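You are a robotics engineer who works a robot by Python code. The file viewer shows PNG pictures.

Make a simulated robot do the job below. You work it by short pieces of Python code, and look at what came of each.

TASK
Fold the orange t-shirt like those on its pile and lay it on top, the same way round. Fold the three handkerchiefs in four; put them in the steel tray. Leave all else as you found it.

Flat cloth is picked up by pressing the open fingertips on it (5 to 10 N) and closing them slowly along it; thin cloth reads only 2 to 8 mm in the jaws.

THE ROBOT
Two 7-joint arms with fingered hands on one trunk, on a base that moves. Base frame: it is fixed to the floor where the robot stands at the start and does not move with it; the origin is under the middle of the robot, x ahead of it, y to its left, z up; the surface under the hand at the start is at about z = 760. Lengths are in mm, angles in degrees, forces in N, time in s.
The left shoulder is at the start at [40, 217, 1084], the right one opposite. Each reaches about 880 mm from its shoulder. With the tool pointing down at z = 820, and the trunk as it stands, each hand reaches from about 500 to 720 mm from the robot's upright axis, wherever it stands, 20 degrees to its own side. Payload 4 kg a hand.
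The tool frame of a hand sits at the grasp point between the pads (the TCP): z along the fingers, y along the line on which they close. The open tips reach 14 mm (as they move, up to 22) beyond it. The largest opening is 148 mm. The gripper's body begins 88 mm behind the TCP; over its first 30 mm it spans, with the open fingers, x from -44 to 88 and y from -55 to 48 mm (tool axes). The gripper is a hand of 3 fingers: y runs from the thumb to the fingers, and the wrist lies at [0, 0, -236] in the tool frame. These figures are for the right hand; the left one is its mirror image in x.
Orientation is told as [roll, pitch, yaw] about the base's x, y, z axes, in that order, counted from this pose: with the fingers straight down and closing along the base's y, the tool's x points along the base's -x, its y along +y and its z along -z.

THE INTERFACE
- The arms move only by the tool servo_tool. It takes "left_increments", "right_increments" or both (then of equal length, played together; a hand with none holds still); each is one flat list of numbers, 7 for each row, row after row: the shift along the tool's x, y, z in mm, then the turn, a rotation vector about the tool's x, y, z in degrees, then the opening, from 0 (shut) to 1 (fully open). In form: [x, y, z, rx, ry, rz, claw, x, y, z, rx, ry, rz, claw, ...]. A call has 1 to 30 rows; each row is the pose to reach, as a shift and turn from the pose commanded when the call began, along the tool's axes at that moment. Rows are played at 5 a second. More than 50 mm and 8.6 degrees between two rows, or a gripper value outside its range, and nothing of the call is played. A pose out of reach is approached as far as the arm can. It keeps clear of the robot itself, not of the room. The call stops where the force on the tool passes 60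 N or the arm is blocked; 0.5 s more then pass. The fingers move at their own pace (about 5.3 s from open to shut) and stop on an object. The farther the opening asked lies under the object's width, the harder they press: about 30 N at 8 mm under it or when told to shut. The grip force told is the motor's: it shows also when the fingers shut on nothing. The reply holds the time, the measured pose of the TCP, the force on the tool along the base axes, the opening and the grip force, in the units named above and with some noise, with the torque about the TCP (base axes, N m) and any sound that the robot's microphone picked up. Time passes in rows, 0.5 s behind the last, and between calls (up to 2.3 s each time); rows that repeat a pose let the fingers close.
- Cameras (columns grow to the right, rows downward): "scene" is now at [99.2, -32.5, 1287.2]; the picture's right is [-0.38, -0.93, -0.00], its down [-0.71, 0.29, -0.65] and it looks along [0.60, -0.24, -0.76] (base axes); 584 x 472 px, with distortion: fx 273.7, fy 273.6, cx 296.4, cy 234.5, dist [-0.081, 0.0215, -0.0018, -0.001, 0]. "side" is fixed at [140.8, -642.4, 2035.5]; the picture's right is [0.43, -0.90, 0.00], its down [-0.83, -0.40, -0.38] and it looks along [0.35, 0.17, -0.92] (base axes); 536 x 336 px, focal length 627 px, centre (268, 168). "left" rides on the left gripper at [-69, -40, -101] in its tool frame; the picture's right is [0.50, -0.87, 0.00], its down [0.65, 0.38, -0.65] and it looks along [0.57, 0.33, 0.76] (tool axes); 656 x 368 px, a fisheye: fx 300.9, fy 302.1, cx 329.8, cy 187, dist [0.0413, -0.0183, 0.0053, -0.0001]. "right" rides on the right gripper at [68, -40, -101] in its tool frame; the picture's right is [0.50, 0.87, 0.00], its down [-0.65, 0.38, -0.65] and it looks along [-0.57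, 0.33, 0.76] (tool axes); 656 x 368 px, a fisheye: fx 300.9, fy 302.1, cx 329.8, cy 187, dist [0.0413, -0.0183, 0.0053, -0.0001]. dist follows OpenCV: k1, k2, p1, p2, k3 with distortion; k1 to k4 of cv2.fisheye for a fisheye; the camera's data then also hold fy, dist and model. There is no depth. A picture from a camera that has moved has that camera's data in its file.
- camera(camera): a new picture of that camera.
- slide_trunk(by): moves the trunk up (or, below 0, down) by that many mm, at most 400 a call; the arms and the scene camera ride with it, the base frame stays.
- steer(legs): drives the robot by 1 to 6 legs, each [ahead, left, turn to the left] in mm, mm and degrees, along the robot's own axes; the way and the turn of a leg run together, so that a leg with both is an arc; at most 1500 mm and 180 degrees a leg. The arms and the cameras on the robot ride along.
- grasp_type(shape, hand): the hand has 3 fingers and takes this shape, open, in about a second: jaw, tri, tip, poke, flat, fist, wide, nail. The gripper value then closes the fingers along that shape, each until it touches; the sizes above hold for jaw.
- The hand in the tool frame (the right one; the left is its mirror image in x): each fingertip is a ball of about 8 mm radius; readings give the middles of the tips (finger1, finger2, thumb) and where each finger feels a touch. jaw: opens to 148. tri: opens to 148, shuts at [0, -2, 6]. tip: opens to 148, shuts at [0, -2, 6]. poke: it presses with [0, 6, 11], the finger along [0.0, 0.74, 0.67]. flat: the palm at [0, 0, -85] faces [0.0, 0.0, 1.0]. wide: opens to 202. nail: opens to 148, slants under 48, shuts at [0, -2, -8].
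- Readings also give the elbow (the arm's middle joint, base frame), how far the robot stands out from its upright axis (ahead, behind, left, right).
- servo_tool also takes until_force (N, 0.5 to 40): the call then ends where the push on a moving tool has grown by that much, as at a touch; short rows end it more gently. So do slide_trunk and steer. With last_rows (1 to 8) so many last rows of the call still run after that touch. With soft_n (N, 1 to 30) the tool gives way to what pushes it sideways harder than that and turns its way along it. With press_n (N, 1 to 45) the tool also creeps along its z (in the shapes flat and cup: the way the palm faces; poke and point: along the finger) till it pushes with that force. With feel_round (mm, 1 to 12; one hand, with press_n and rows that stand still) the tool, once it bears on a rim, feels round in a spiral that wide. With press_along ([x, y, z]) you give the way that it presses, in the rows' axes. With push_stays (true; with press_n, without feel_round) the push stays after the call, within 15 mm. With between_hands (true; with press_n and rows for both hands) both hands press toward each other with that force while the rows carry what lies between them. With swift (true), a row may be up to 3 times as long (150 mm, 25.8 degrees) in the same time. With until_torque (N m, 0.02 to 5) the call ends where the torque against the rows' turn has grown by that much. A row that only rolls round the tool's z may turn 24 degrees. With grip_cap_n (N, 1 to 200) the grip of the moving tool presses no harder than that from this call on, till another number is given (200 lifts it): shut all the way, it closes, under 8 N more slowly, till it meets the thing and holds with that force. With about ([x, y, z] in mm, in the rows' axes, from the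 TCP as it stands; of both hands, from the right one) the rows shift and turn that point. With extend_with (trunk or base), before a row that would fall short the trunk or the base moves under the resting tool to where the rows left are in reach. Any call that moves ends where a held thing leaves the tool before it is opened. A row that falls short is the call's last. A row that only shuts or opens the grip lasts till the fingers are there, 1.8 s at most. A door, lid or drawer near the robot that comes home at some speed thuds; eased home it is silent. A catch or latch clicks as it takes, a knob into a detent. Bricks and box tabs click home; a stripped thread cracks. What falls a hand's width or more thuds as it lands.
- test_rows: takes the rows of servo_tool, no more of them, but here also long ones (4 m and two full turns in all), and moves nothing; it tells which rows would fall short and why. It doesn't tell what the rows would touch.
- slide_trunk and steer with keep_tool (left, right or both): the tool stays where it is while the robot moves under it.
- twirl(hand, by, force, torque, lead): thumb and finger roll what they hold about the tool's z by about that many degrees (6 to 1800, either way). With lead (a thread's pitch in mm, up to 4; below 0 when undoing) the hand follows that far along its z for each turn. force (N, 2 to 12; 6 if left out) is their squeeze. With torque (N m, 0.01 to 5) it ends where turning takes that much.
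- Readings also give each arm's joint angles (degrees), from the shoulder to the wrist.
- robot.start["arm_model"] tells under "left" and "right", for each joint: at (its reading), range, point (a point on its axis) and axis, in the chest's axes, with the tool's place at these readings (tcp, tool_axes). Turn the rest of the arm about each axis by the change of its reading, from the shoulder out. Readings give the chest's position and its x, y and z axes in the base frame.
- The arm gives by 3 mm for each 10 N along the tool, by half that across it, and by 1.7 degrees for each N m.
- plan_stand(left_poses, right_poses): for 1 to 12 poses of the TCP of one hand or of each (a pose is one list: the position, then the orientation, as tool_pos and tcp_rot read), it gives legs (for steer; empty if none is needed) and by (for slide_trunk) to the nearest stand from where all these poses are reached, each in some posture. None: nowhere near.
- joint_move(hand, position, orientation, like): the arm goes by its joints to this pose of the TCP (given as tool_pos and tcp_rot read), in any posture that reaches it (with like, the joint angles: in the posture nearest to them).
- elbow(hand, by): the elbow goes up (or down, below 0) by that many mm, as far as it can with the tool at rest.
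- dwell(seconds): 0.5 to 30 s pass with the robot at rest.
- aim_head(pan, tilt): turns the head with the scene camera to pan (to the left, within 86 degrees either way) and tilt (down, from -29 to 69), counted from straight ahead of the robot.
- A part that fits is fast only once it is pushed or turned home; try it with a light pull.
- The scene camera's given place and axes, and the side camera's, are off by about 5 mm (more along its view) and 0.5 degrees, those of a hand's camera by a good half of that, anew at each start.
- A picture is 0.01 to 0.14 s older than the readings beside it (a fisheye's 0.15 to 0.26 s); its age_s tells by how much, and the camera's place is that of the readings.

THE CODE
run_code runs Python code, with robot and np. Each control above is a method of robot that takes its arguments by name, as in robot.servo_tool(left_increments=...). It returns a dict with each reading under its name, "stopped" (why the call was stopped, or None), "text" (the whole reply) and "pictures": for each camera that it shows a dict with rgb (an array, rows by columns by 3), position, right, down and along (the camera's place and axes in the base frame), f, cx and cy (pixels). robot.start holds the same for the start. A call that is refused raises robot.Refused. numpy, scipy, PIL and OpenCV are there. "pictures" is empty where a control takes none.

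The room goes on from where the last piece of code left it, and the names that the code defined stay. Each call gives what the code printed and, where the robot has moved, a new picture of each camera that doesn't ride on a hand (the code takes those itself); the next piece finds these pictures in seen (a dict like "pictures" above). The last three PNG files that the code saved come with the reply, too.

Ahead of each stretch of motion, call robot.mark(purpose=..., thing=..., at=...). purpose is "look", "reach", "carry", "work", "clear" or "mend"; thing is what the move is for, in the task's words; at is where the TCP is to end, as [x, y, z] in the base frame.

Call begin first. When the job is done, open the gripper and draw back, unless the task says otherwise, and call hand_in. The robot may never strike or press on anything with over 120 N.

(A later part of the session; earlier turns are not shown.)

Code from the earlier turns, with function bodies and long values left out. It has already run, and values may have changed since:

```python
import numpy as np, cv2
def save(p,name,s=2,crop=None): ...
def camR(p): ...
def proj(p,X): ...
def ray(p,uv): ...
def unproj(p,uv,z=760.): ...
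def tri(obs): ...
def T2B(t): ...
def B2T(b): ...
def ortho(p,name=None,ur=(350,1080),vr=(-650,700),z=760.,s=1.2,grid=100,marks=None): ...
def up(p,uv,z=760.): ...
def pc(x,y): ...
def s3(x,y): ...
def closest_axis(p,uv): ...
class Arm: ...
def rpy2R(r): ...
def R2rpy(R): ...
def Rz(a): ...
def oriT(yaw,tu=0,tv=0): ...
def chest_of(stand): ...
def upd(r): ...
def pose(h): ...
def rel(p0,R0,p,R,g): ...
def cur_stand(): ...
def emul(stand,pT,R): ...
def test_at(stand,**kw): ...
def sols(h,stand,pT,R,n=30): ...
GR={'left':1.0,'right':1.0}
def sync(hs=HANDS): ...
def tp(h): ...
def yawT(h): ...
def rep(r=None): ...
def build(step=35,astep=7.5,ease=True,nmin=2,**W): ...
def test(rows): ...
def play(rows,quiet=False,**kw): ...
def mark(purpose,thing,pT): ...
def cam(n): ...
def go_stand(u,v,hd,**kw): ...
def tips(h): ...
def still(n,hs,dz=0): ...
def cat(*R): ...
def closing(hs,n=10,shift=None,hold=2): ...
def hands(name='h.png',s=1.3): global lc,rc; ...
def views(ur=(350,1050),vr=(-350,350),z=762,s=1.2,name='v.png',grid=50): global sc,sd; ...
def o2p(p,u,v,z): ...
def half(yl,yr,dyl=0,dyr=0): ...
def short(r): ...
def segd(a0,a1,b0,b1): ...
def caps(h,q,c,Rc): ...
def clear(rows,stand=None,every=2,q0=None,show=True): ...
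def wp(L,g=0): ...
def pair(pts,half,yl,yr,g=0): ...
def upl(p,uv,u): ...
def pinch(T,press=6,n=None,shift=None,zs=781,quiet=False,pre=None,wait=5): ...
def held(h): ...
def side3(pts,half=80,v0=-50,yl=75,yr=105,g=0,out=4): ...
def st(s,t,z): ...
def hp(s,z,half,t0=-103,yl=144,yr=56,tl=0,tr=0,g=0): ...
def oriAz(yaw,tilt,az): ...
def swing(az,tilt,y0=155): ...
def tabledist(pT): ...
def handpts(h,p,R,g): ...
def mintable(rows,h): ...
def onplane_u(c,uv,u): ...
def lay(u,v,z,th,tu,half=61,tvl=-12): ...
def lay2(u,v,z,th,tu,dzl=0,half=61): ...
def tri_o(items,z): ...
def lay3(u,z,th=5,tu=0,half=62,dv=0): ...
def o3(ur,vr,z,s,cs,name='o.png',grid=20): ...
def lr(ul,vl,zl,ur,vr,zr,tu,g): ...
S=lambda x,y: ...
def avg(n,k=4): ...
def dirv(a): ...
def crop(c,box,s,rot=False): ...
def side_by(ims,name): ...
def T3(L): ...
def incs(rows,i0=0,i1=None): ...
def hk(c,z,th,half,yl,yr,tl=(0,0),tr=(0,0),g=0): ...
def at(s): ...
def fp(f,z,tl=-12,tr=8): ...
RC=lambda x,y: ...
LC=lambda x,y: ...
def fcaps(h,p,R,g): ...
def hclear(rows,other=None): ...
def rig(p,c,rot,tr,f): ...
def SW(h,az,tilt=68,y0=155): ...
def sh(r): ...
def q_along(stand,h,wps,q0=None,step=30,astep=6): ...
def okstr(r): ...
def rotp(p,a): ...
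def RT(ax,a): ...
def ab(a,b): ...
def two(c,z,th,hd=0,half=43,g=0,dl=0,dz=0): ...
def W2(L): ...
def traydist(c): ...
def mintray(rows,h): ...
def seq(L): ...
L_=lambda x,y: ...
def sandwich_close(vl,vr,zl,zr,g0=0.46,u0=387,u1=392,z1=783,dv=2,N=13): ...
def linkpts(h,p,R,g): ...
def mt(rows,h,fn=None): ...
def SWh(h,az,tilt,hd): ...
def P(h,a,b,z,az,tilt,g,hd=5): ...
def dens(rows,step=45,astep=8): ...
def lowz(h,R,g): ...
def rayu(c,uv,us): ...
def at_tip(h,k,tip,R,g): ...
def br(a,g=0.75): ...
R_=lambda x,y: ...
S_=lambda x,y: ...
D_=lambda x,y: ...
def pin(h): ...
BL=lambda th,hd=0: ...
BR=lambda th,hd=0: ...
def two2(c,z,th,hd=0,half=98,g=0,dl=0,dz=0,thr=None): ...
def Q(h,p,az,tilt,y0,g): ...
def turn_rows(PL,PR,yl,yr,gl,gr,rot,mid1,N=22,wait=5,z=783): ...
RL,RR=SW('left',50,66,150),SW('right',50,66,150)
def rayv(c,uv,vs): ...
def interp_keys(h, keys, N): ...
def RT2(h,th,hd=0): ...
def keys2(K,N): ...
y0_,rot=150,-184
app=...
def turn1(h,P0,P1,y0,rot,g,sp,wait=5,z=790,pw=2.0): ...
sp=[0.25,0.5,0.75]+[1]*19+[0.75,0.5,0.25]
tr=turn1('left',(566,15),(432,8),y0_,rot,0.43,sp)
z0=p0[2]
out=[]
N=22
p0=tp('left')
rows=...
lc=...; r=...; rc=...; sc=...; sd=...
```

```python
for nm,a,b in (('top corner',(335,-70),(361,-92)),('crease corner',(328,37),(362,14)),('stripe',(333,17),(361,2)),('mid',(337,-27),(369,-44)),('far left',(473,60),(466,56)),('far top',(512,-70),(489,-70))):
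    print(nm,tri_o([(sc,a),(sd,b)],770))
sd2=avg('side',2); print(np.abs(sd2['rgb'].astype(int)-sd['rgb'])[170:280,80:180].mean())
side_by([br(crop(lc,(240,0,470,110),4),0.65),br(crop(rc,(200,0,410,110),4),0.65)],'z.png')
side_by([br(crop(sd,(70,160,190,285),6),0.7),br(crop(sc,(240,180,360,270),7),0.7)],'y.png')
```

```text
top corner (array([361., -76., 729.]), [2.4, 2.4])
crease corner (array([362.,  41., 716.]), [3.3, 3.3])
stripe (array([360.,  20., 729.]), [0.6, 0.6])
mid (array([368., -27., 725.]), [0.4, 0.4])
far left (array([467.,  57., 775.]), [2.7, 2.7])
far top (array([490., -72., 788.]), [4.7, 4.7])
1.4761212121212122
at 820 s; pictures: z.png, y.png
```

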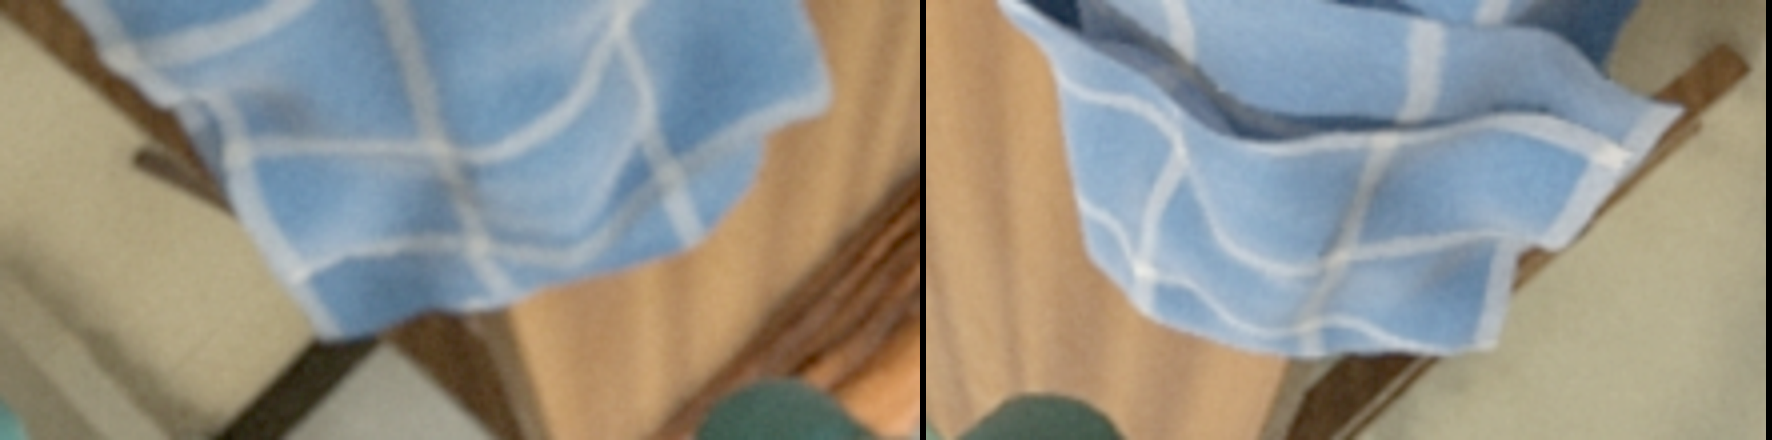

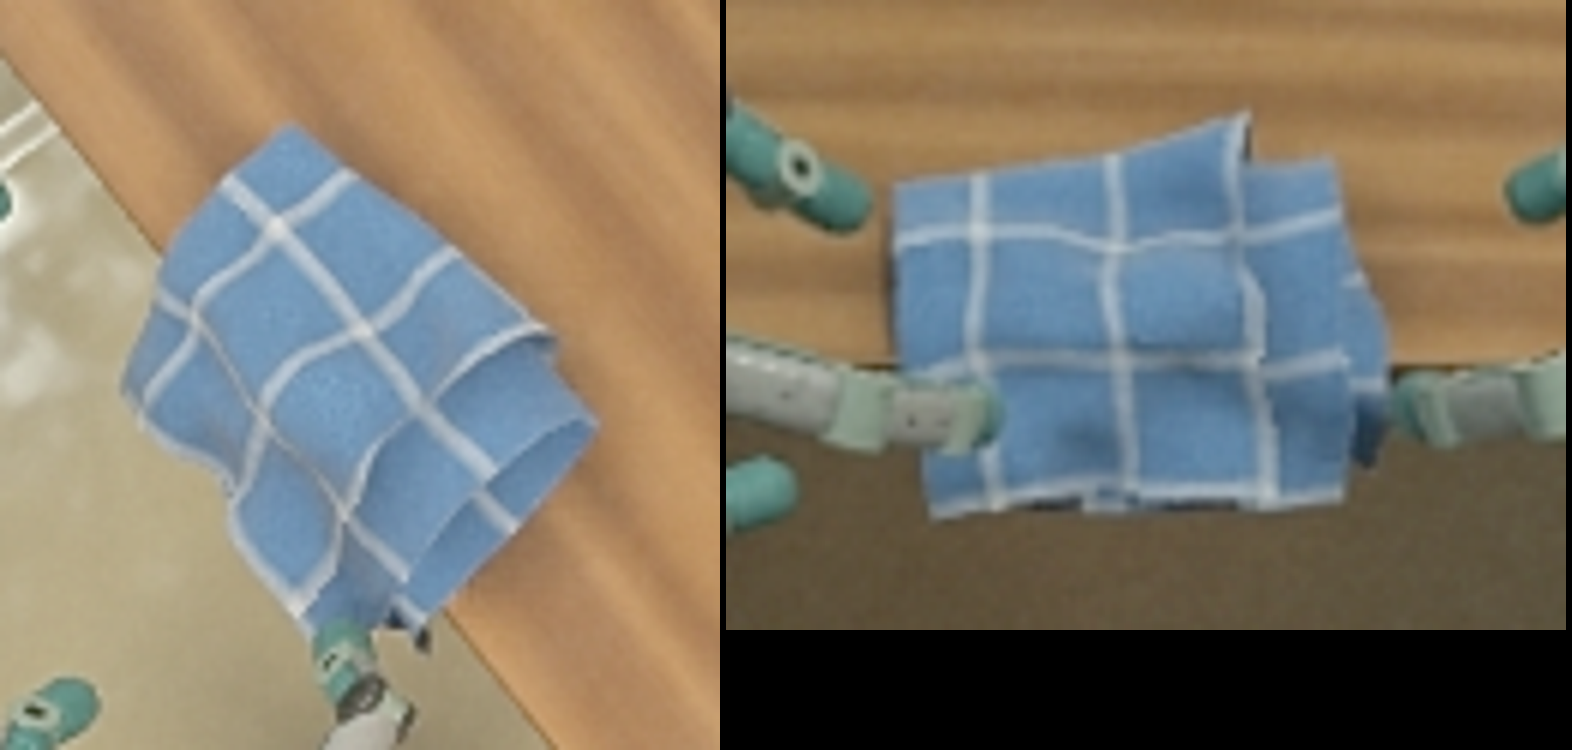

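```python
sync(); GR['left']=0.55; GR['right']=0.55
app=build(step=25,left=[([385,15,850],oriAz(96,22,-62),0.43),([430,-12,818],oriT(95),0.35),([431,-12,797],oriT(95),0.35)])
print(len(app['left'])); hclear(app); print(mt(app,'left',tabledist))
if test(app):
    mark('mend','blue handkerchief',[452,-12,778])
    r=play(app,quiet=True)
    tr=turn1('left',(431,-12),(452,-12),95,0,0.35,[0.5,1,1,1,1,1,0.5],wait=5,z=789,pw=1)
    r=play(tr,press_n=3.0)
    sc=avg('scene',2); sd=avg('side',2); lc=avg('left',2); rc=avg('right',2)
    save(br(np.hstack([lc['rgb'],rc['rgb']])),'h.png',1.4)
    o3((320,580),(-160,140),770,2.6,[sc,sd],'o.png',20)
```

```text
10
hand clearance (73, 7, 3, 0)
t1:101 t1:94 t1:85 t1:77 t1:70 t1:62 t1:55 t1:46 t0:32 t0:23
test 10 rows: every row is in reach
  | left joints allow a turn about the tool's z of: [210.0, -150.0]
L T [451.5 -11.1 781.2] yaw 95.0 zT [ 0.  0. -1.] F [-1.   0.5  0.5] w 52.6 gf 0.1 q [86, 9, -94, 70, -124, 102, 35]
R T [ 318.  -146.8  862. ] yaw 82.8 zT [ 0.35  0.65 -0.67] F [-1.  -3.3 -4.3] w 80.6 gf 0.0 q [52, 59, -54, 134, -127, 66, 50]
t 825.6 stand [-114.1  -19.9    0.1 1076.9]
at 826 s; pictures: scene, side, h.png, o.png
```

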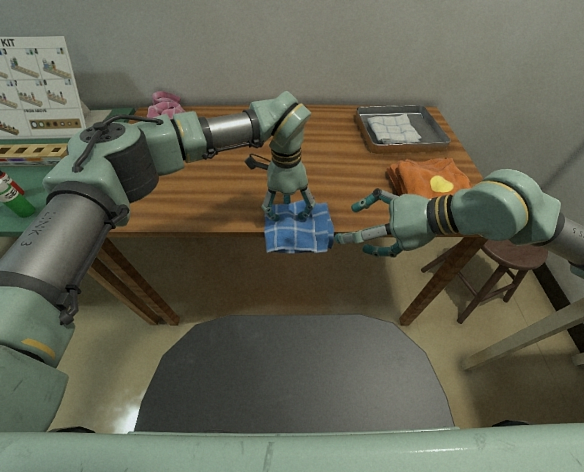

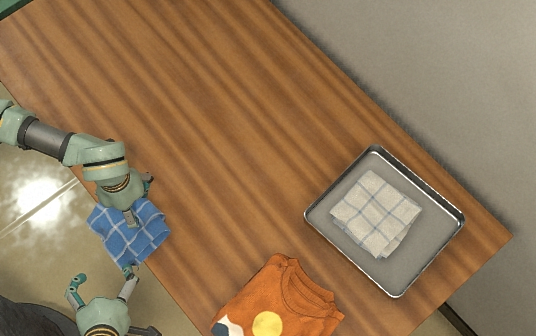

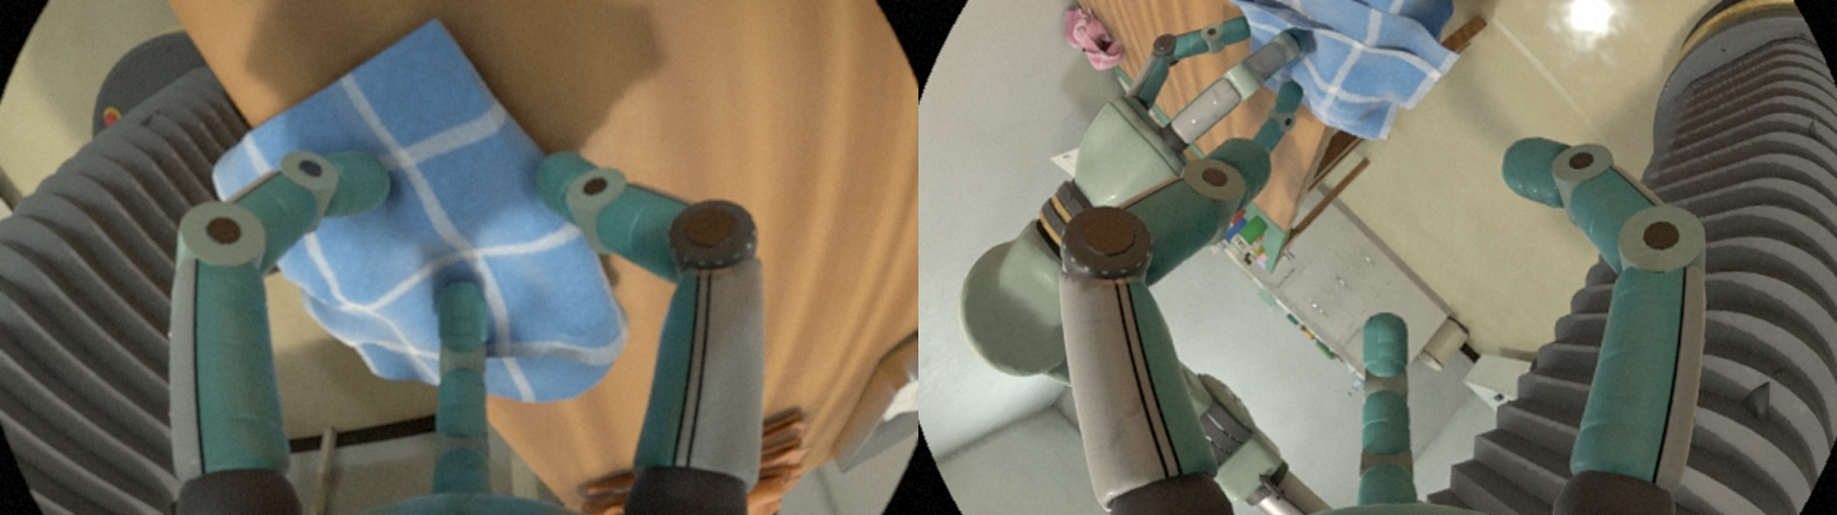

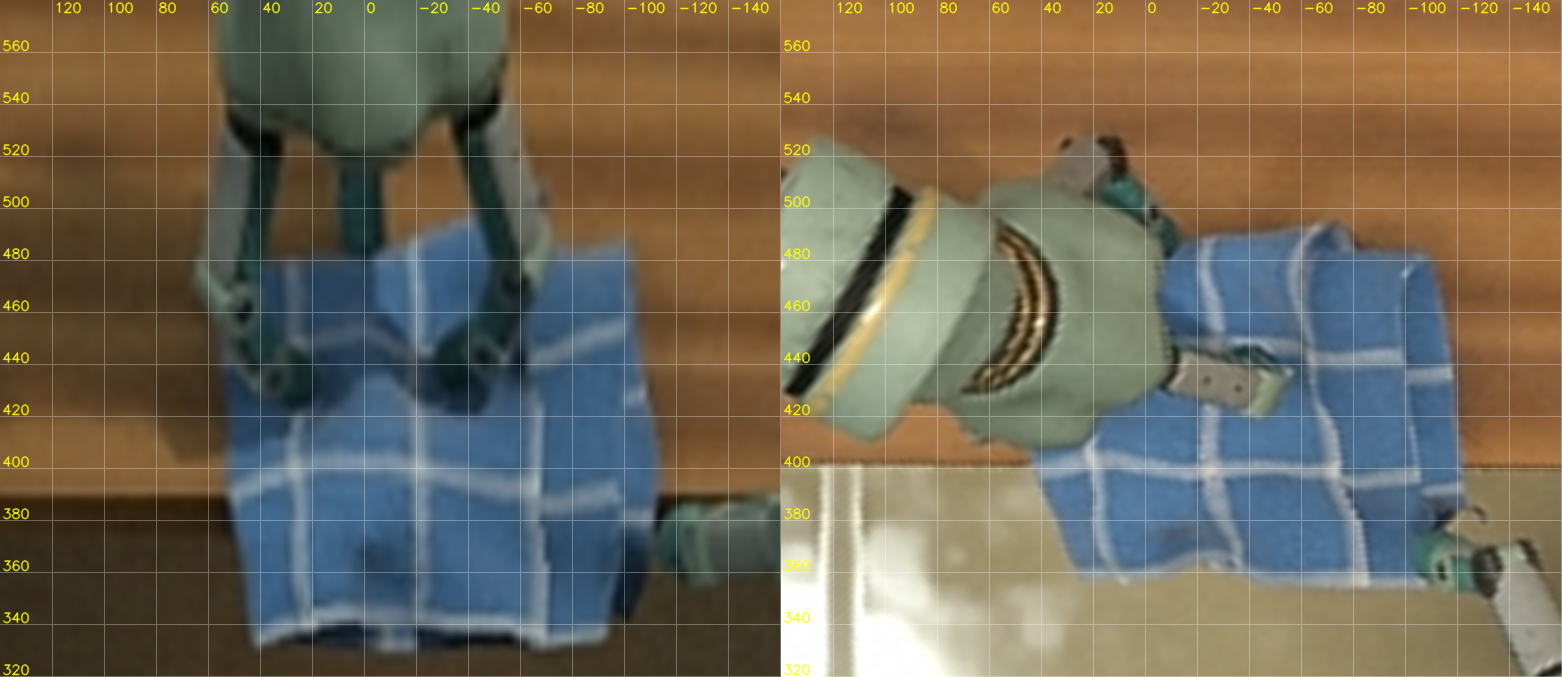

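```python
sync(); GR['left']=0.35
tr=turn1('left',(451.5,-11),(467,-11),95,0,0.35,[0.5,1,1,1,1,0.5],wait=4,z=777.5,pw=1)
r=play(tr,press_n=3.5)
sc=avg('scene',2); sd=avg('side',2); lc=avg('left',2); rc=avg('right',2)
save(br(np.hstack([lc['rgb'],rc['rgb']])),'h.png',1.4)
o3((320,580),(-160,140),770,2.6,[sc,sd],'o.png',20)
```

```text
| left joints allow a turn about the tool's z of: [200.0, -160.0]
L T [466.6 -11.9 777.3] yaw 95.0 zT [ 0. -0. -1.] F [-2.   0.8  2.8] w 53.0 gf 0.0 q [86, 7, -94, 65, -123, 101, 32]
R T [ 317.8 -146.6  862.1] yaw 82.8 zT [ 0.35  0.65 -0.67] F [-1.  -3.3 -4.5] w 80.6 gf 0.1 q [52, 59, -54, 134, -127, 66, 49]
t 828.2 stand [-114.1  -19.9    0.1 1076.9]
at 828 s; pictures: scene, side, h.png, o.png
```

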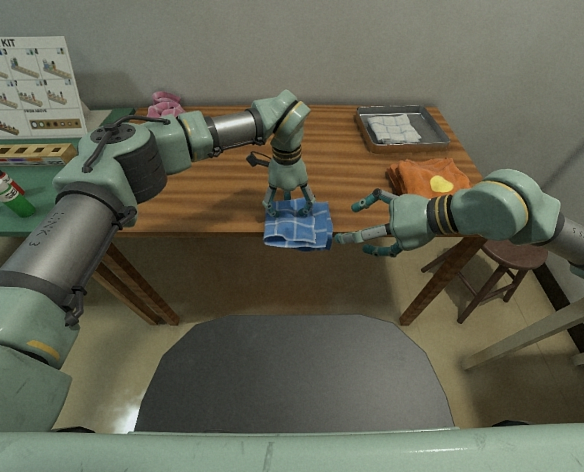

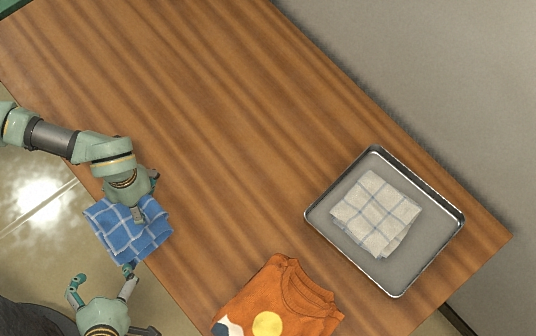

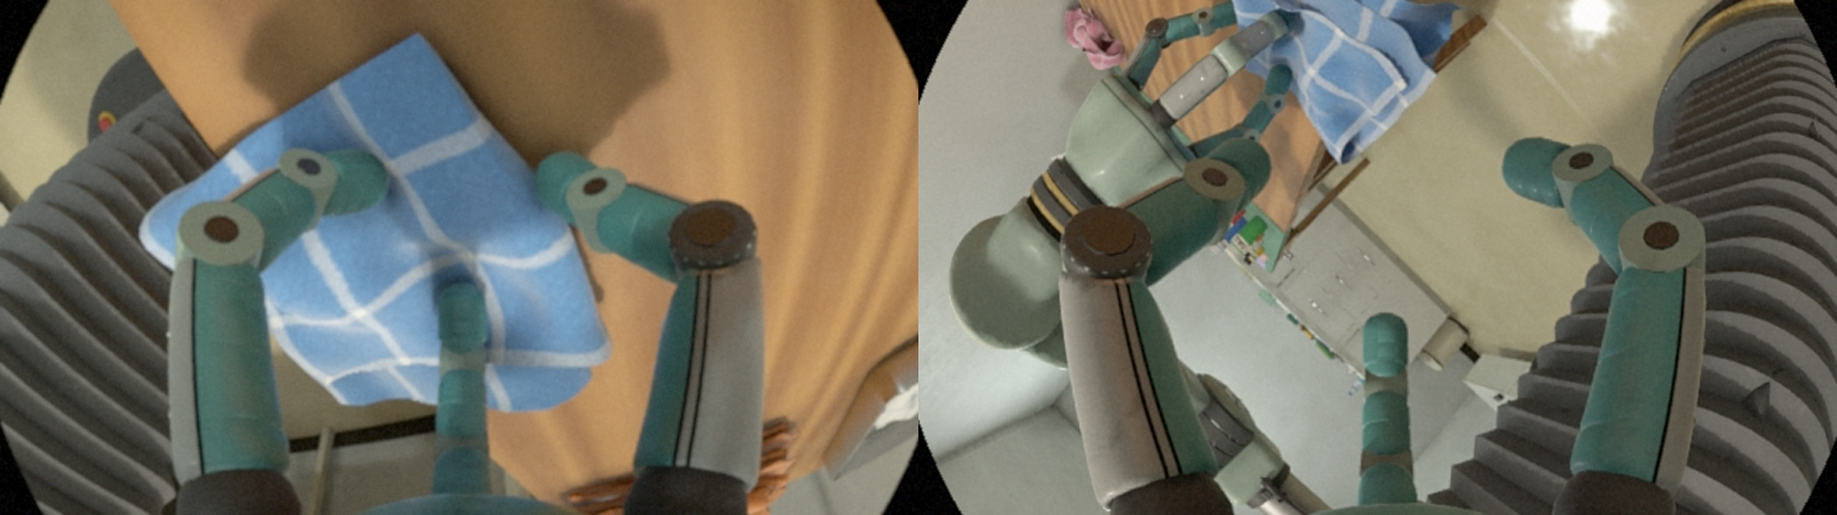

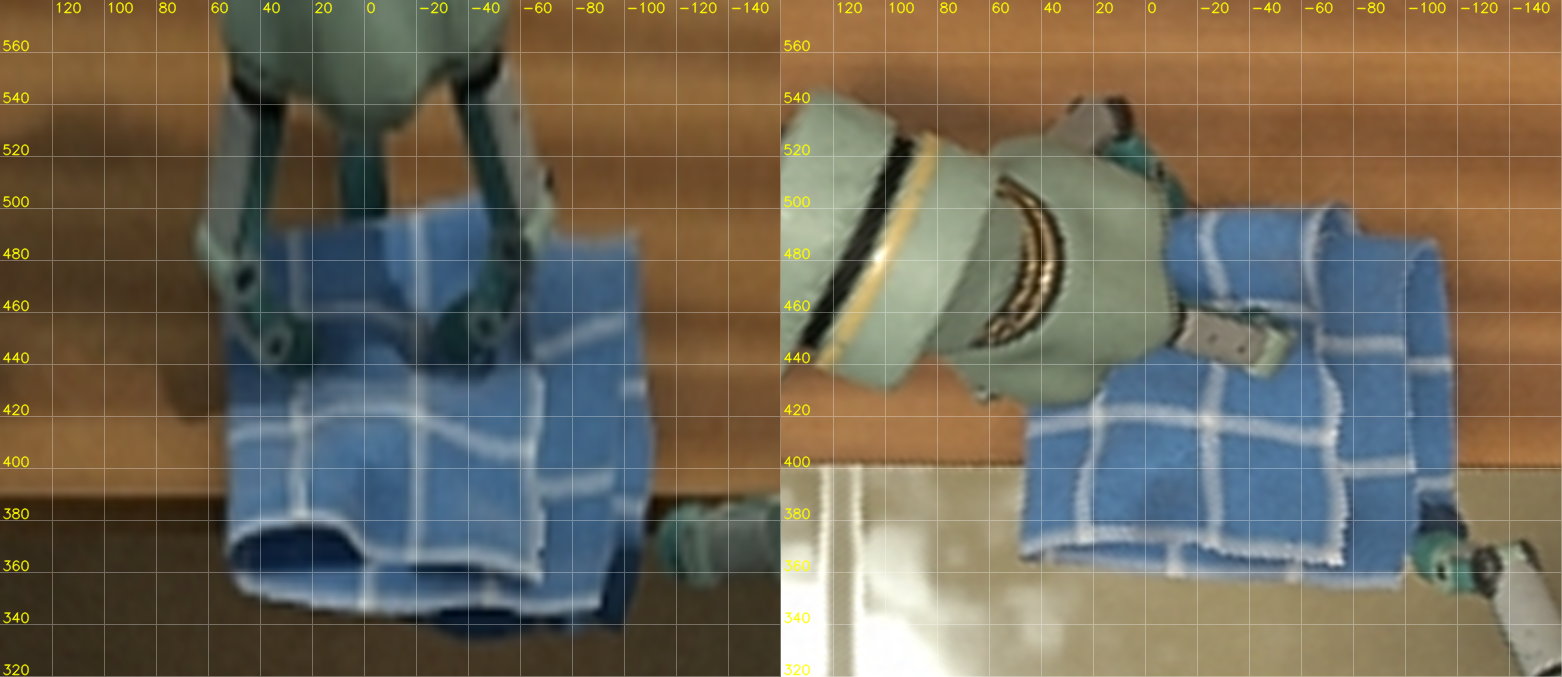

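```python
sync(); GR['left']=0.35; GR['right']=0.55
rows=build(step=22,right=[([320,-100,805],SW('right',56,60,150),0.62),([338,-76,768],SW('right',50,66,150),0.7)])
hclear(rows); print(mt(rows,'right',tabledist))
if test(rows):
    mark('reach','blue handkerchief',[392,-66,783])
    r=play(rows)
    rc=avg('right',3); sc=avg('scene',2); sd=avg('side',2)
    save(br(rc['rgb'],0.65),'h.png',2.5)
```

```text
hand clearance (41, 7, 3, 0)
t1:103 t1:96 t0:86 t0:73 t0:60 t0:45 t0:32 t0:27
test 8 rows: every row is in reach
  | right joints allow a turn about the tool's z of: [170.0, -240.0]
L T [466.9 -12.  777.2] yaw 95.0 zT [ 0. -0. -1.] F [-2.1  0.6  4.4] w 52.3 gf 0.0 q [86, 7, -94, 64, -123, 101, 32]
R T [338.4 -75.  768. ] yaw 63.3 zT [ 0.59  0.7  -0.41] F [-1.3 -4.3 -4.6] w 103.0 gf 0.0 q [20, 42, -47, 128, -163, 47, 64]
t 831.3 stand [-114.1  -19.9    0.1 1076.5]
at 831 s; pictures: scene, side, h.png
```

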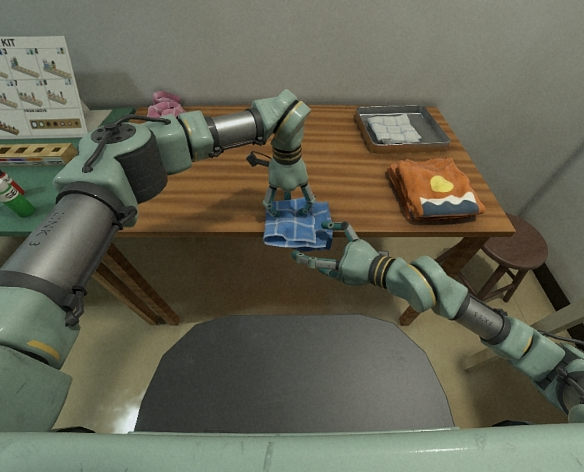

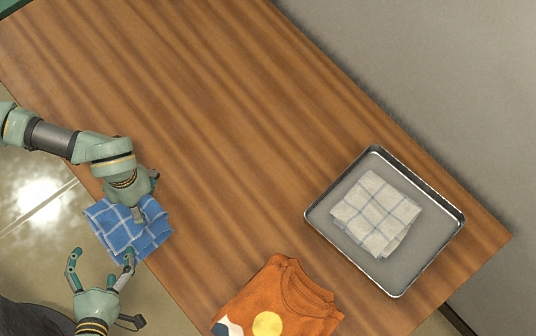

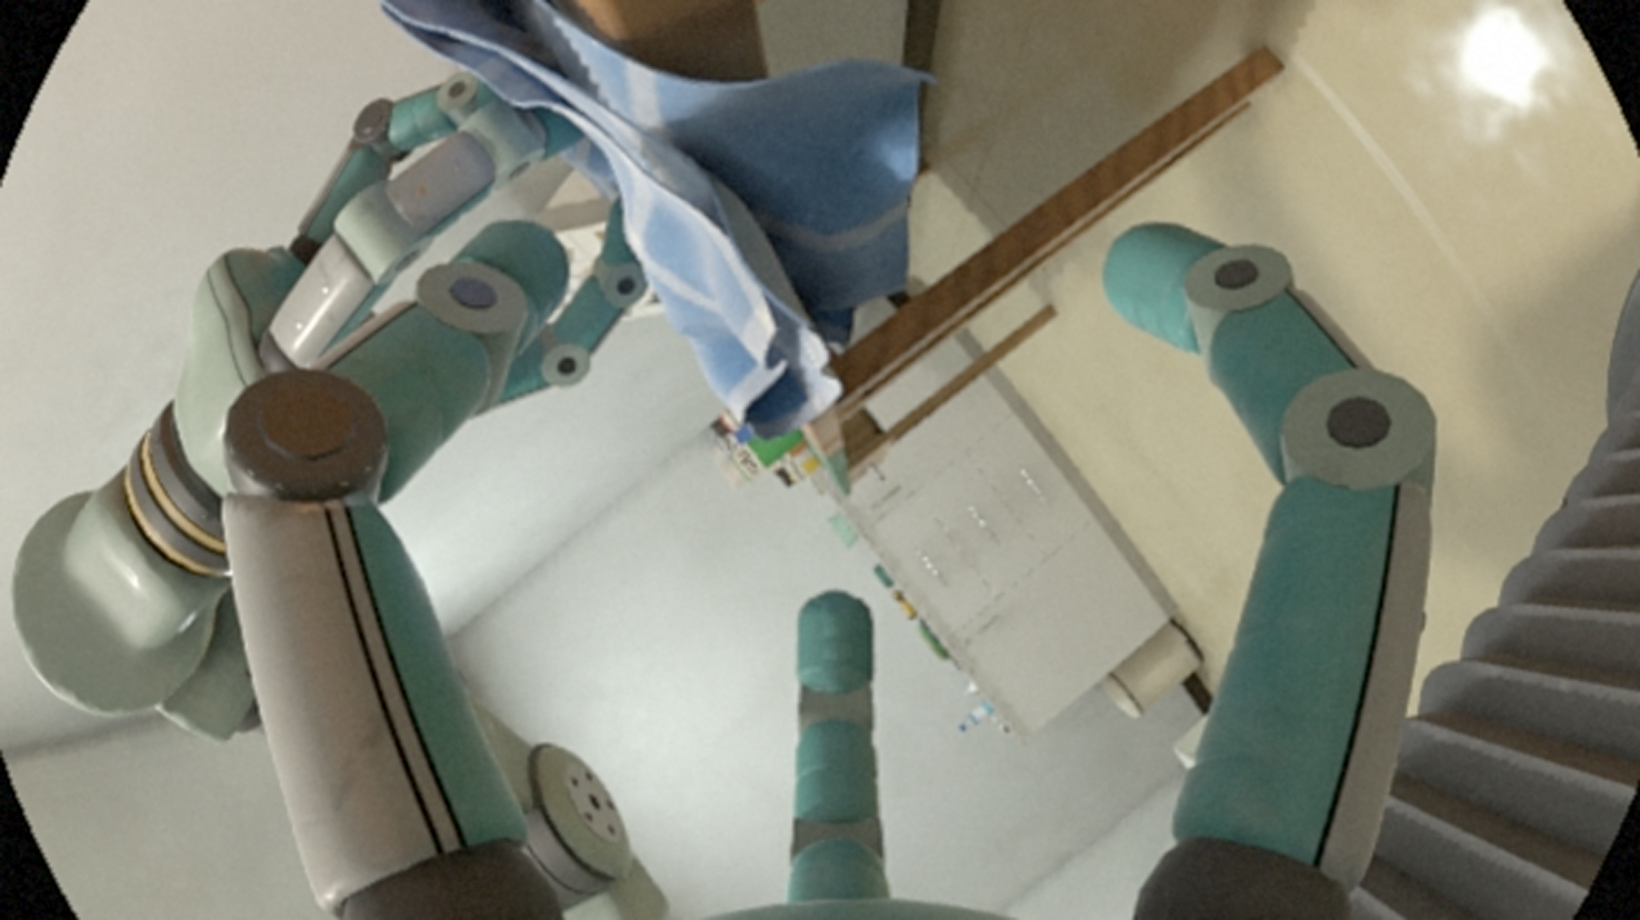

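```python
for uv in ((935,79),(917,80),(915,175),(905,290),(850,310),(850,338),(760,80),(680,75),(838,385),(770,435)):
    print(uv,rayv(rc,np.array(uv)/2.5,(-105,-90,-60,-30,0,40)))
print(B2T(np.array(rc['position'])))
o3((300,520),(-150,90),735,3.2,[sc,sd],'o.png',20)
side_by([br(crop(rc,(200,0,400,190),5),0.55),br(crop(sc,(250,190,350,265),9),0.55)],'z.png')
```

```text
(935, 79) [[366.0, -105.0, 724.0], [373.0, -90.0, 717.0], [387.0, -60.0, 702.0], [401.0, -30.0, 687.0], [414.0, 0.0, 672.0], [433.0, 40.0, 651.0]]
(917, 80) [[368.0, -105.0, 727.0], [375.0, -90.0, 719.0], [389.0, -60.0, 705.0], [403.0, -30.0, 691.0], [417.0, 0.0, 676.0], [436.0, 40.0, 657.0]]
(915, 175) [[356.0, -105.0, 737.0], [361.0, -90.0, 732.0], [371.0, -60.0, 720.0], [382.0, -30.0, 709.0], [392.0, 0.0, 698.0], [406.0, 40.0, 683.0]]
(905, 290) [[343.0, -105.0, 749.0], [347.0, -90.0, 745.0], [353.0, -60.0, 738.0], [360.0, -30.0, 731.0], [367.0, 0.0, 723.0], [375.0, 40.0, 713.0]]
(850, 310) [[346.0, -105.0, 757.0], [349.0, -90.0, 754.0], [357.0, -60.0, 749.0], [364.0, -30.0, 744.0], [371.0, 0.0, 739.0], [381.0, 40.0, 732.0]]
(850, 338) [[343.0, -105.0, 759.0], [346.0, -90.0, 757.0], [352.0, -60.0, 752.0], [359.0, -30.0, 748.0], [365.0, 0.0, 744.0], [374.0, 40.0, 738.0]]
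(760, 80) [[382.0, -105.0, 745.0], [392.0, -90.0, 740.0], [411.0, -60.0, 731.0], [429.0, -30.0, 722.0], [448.0, 0.0, 714.0], [473.0, 40.0, 702.0]]
(680, 75) [[391.0, -105.0, 753.0], [402.0, -90.0, 750.0], [424.0, -60.0, 744.0], [445.0, -30.0, 738.0], [467.0, 0.0, 731.0], [496.0, 40.0, 723.0]]
(838, 385) [[339.0, -105.0, 764.0], [341.0, -90.0, 763.0], [346.0, -60.0, 760.0], [352.0, -30.0, 757.0], [357.0, 0.0, 754.0], [364.0, 40.0, 751.0]]
(770, 435) [[339.0, -105.0, 775.0], [342.0, -90.0, 775.0], [347.0, -60.0, 776.0], [352.0, -30.0, 777.0], [357.0, 0.0, 777.0], [364.0, 40.0, 778.0]]
[ 321.96602446 -201.66819059  773.        ]
at 831 s; pictures: o.png, z.png
```

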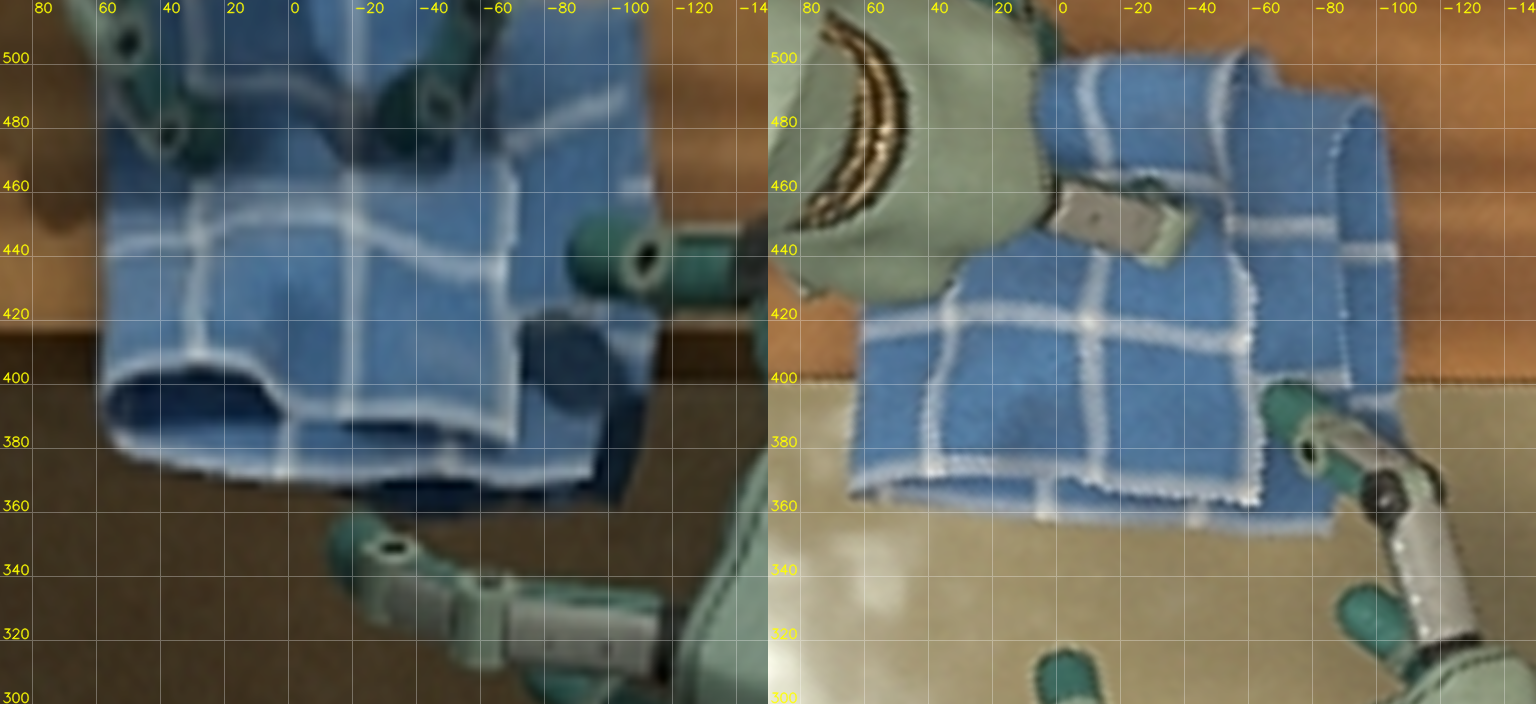

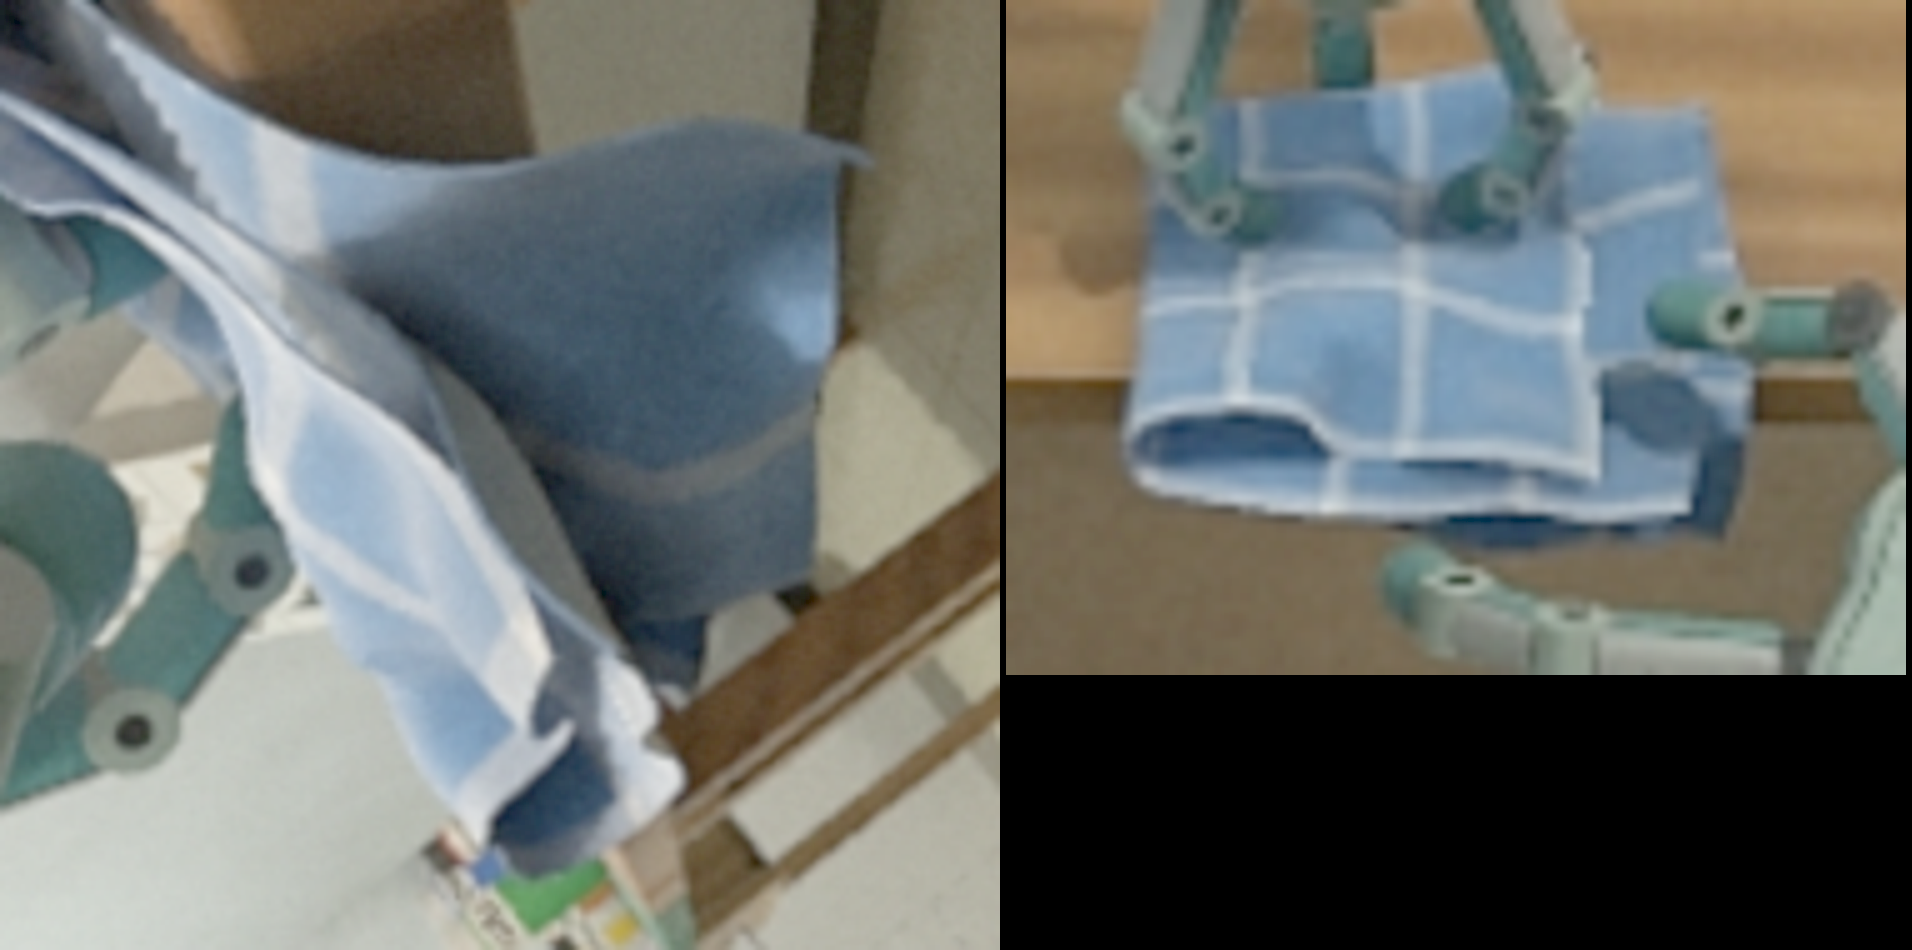

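```python
Ra=SW('right',47,65,150); Rb=SW('right',48,65,150)
kr=[(2,at_tip('right','t1',(352,-82,701),SW('right',49,66,150),0.76),SW('right',49,66,150),0.76),
    (4,at_tip('right','t1',(383,-76,701),Ra,0.77),Ra,0.77),
    (5,at_tip('right','t1',(385,-75,703),Ra,0.77),Ra,0.77),
    (9,at_tip('right','t1',(388.5,-72,722),Ra,0.61),Ra,0.61),
    (13,at_tip('right','t1',(388,-69,741),Rb,0.45),Rb,0.45),
    (17,at_tip('right','t1',(388,-65,758),RR,0.30),RR,0.30),
    (26,np.array([391,-60,784.]),RR,0.0)]
rows={'right':interp_keys('right',kr,28)}
hclear(rows); print(mt(rows,'right',tabledist))
ok=test(rows)
for i in (1,3,4,8,12,16,20,25):
    p,R,g=rows['right'][i]; L=linkpts('right',p,R,g); print(i,B2T(p).round(0),round(g,2),L['t0'][0].round(0),L['t1'][0].round(0),L['t2'][0].round(0),L['cam'][0].round(0))
print(tips('left').round(0))
```

```text
hand clearance (-5, 11, 3, 0)
t0:23 t0:21 cam:20 cam:7 cam:6 t1:6 t1:5 t1:4 t1:4 t1:4 t1:4 t1:4 t1:4 t1:4 t1:4 t1:4 t1:4 t1:4 t1:3 t1:3 t1:3 t1:4 t1:5 t1:6 t1:7 t1:8 t1:8 t1:8
test 28 rows: every row is in reach
1 [366. -66. 762.] 0.76 [420. -89. 789.] [352. -82. 701.] [336. -16. 789.] [ 345. -197.  768.]
3 [398. -60. 762.] 0.77 [452. -84. 789.] [383. -76. 701.] [370.  -7. 789.] [ 373. -190.  770.]
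4 [400. -59. 764.] 0.77 [454. -83. 791.] [385. -75. 703.] [372.  -6. 791.] [ 375. -189.  772.]
8 [400. -60. 773.] 0.61 [445. -79. 794.] [388. -72. 722.] [378. -16. 794.] [ 375. -190.  781.]
12 [396. -60. 781.] 0.45 [432. -73. 797.] [388. -69. 741.] [379. -26. 797.] [ 373. -191.  789.]
16 [392. -60. 788.] 0.3 [420. -68. 799.] [388. -65. 758.] [380. -34. 799.] [ 374. -191.  794.]
20 [392. -60. 786.] 0.17 [411. -64. 793.] [390. -62. 765.] [384. -41. 793.] [ 374. -191.  792.]
25 [391. -60. 784.] 0.0 [401. -59. 785.] [392. -58. 774.] [390. -50. 785.] [ 373. -191.  790.]
[[447.  16. 771.]
 [453. -43. 771.]
 [501.  -9. 771.]]
at 831 s; pictures: scene, side
```

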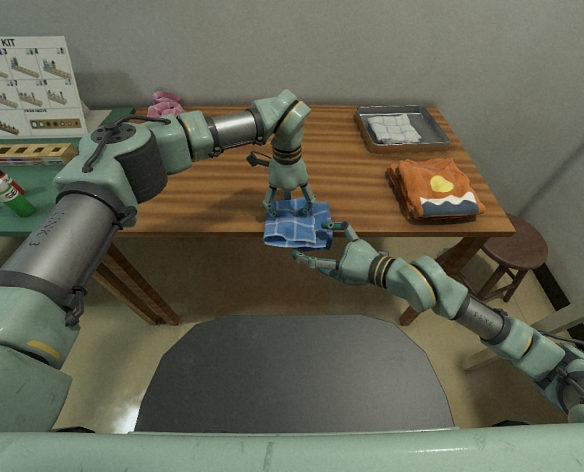

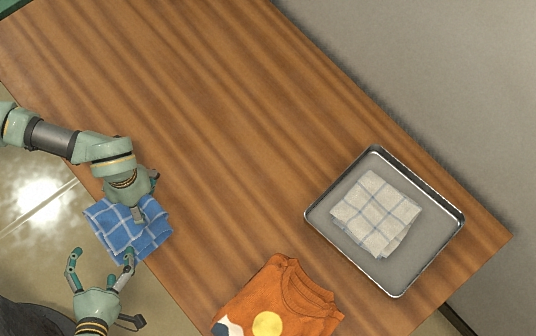

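```python
pl=tp('left')
kl=[(5,pl+[0,0,0],oriT(95),0.35),(7,pl+[0,2,14],oriT(95),0.35),(9,pl+[-4,22,45],oriT(95),0.38),(13,np.array([410,60,850.]),oriAz(96,22,-62),0.46),(18,np.array([340,70,835.]),SW('left',60,50,150),0.55),(23,np.array([332,56,795.]),SW('left',54,62,150),0.58),(27,np.array([340,48,772.]),SW('left',51,66,150),0.6)]
rows={'left':interp_keys('left',kl,28),'right':interp_keys('right',kr,28)}
hc=hclear(rows); clear(rows); print(mt(rows,'left',tabledist))
if test(rows) and hc>=2:
    r=play(rows)
    lc=avg('left',3); rc=avg('right',2); sc=avg('scene',2); sd=avg('side',2)
    save(br(np.hstack([lc['rgb'],rc['rgb']]),0.65),'h.png',1.5)
    o3((320,580),(-160,140),770,2.6,[sc,sd],'o.png',20)
```

```text
hand clearance (6, 4, 3, 0)
clearance (20, 4, 'palm', 'palm') ik err 0.5 {'left': [29, 50, -59, 127, -163, 37, 76], 'right': [29, 38, -49, 120, -156, 47, 61]}
t1:3 t1:3 t1:3 t1:3 t0:3 t0:10 t0:17 t0:33 t0:48 t1:52 t1:55 t1:58 t1:62 t1:59 t1:58 t1:61 t1:66 t1:73 t1:70 t1:69 t0:63 t0:57 t0:51 t0:45 t0:40 t0:34 t0:29 t0:29
test 28 rows: every row is in reach
  | left joints allow a turn about the tool's z of: [250.0, -180.0]
  | right joints allow a turn about the tool's z of: [170.0, -250.0]
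L T [341.1  48.1 771.2] yaw 115.7 zT [ 0.57 -0.71 -0.41] F [ 1.1 -1.3 -0.7] w 87.0 gf 0.1 q [25, 48, -53, 127, -160, 39, 70]
R T [391.3 -59.  783.9] yaw 63.4 zT [ 0.59  0.7  -0.41] F [-1.1 -4.4 -4. ] w 11.3 gf 30.0 q [27, 36, -45, 121, -156, 51, 56]
t 838.4 stand [-114.1  -19.9    0.1 1077.1]
at 838 s; pictures: scene, side, h.png, o.png
```

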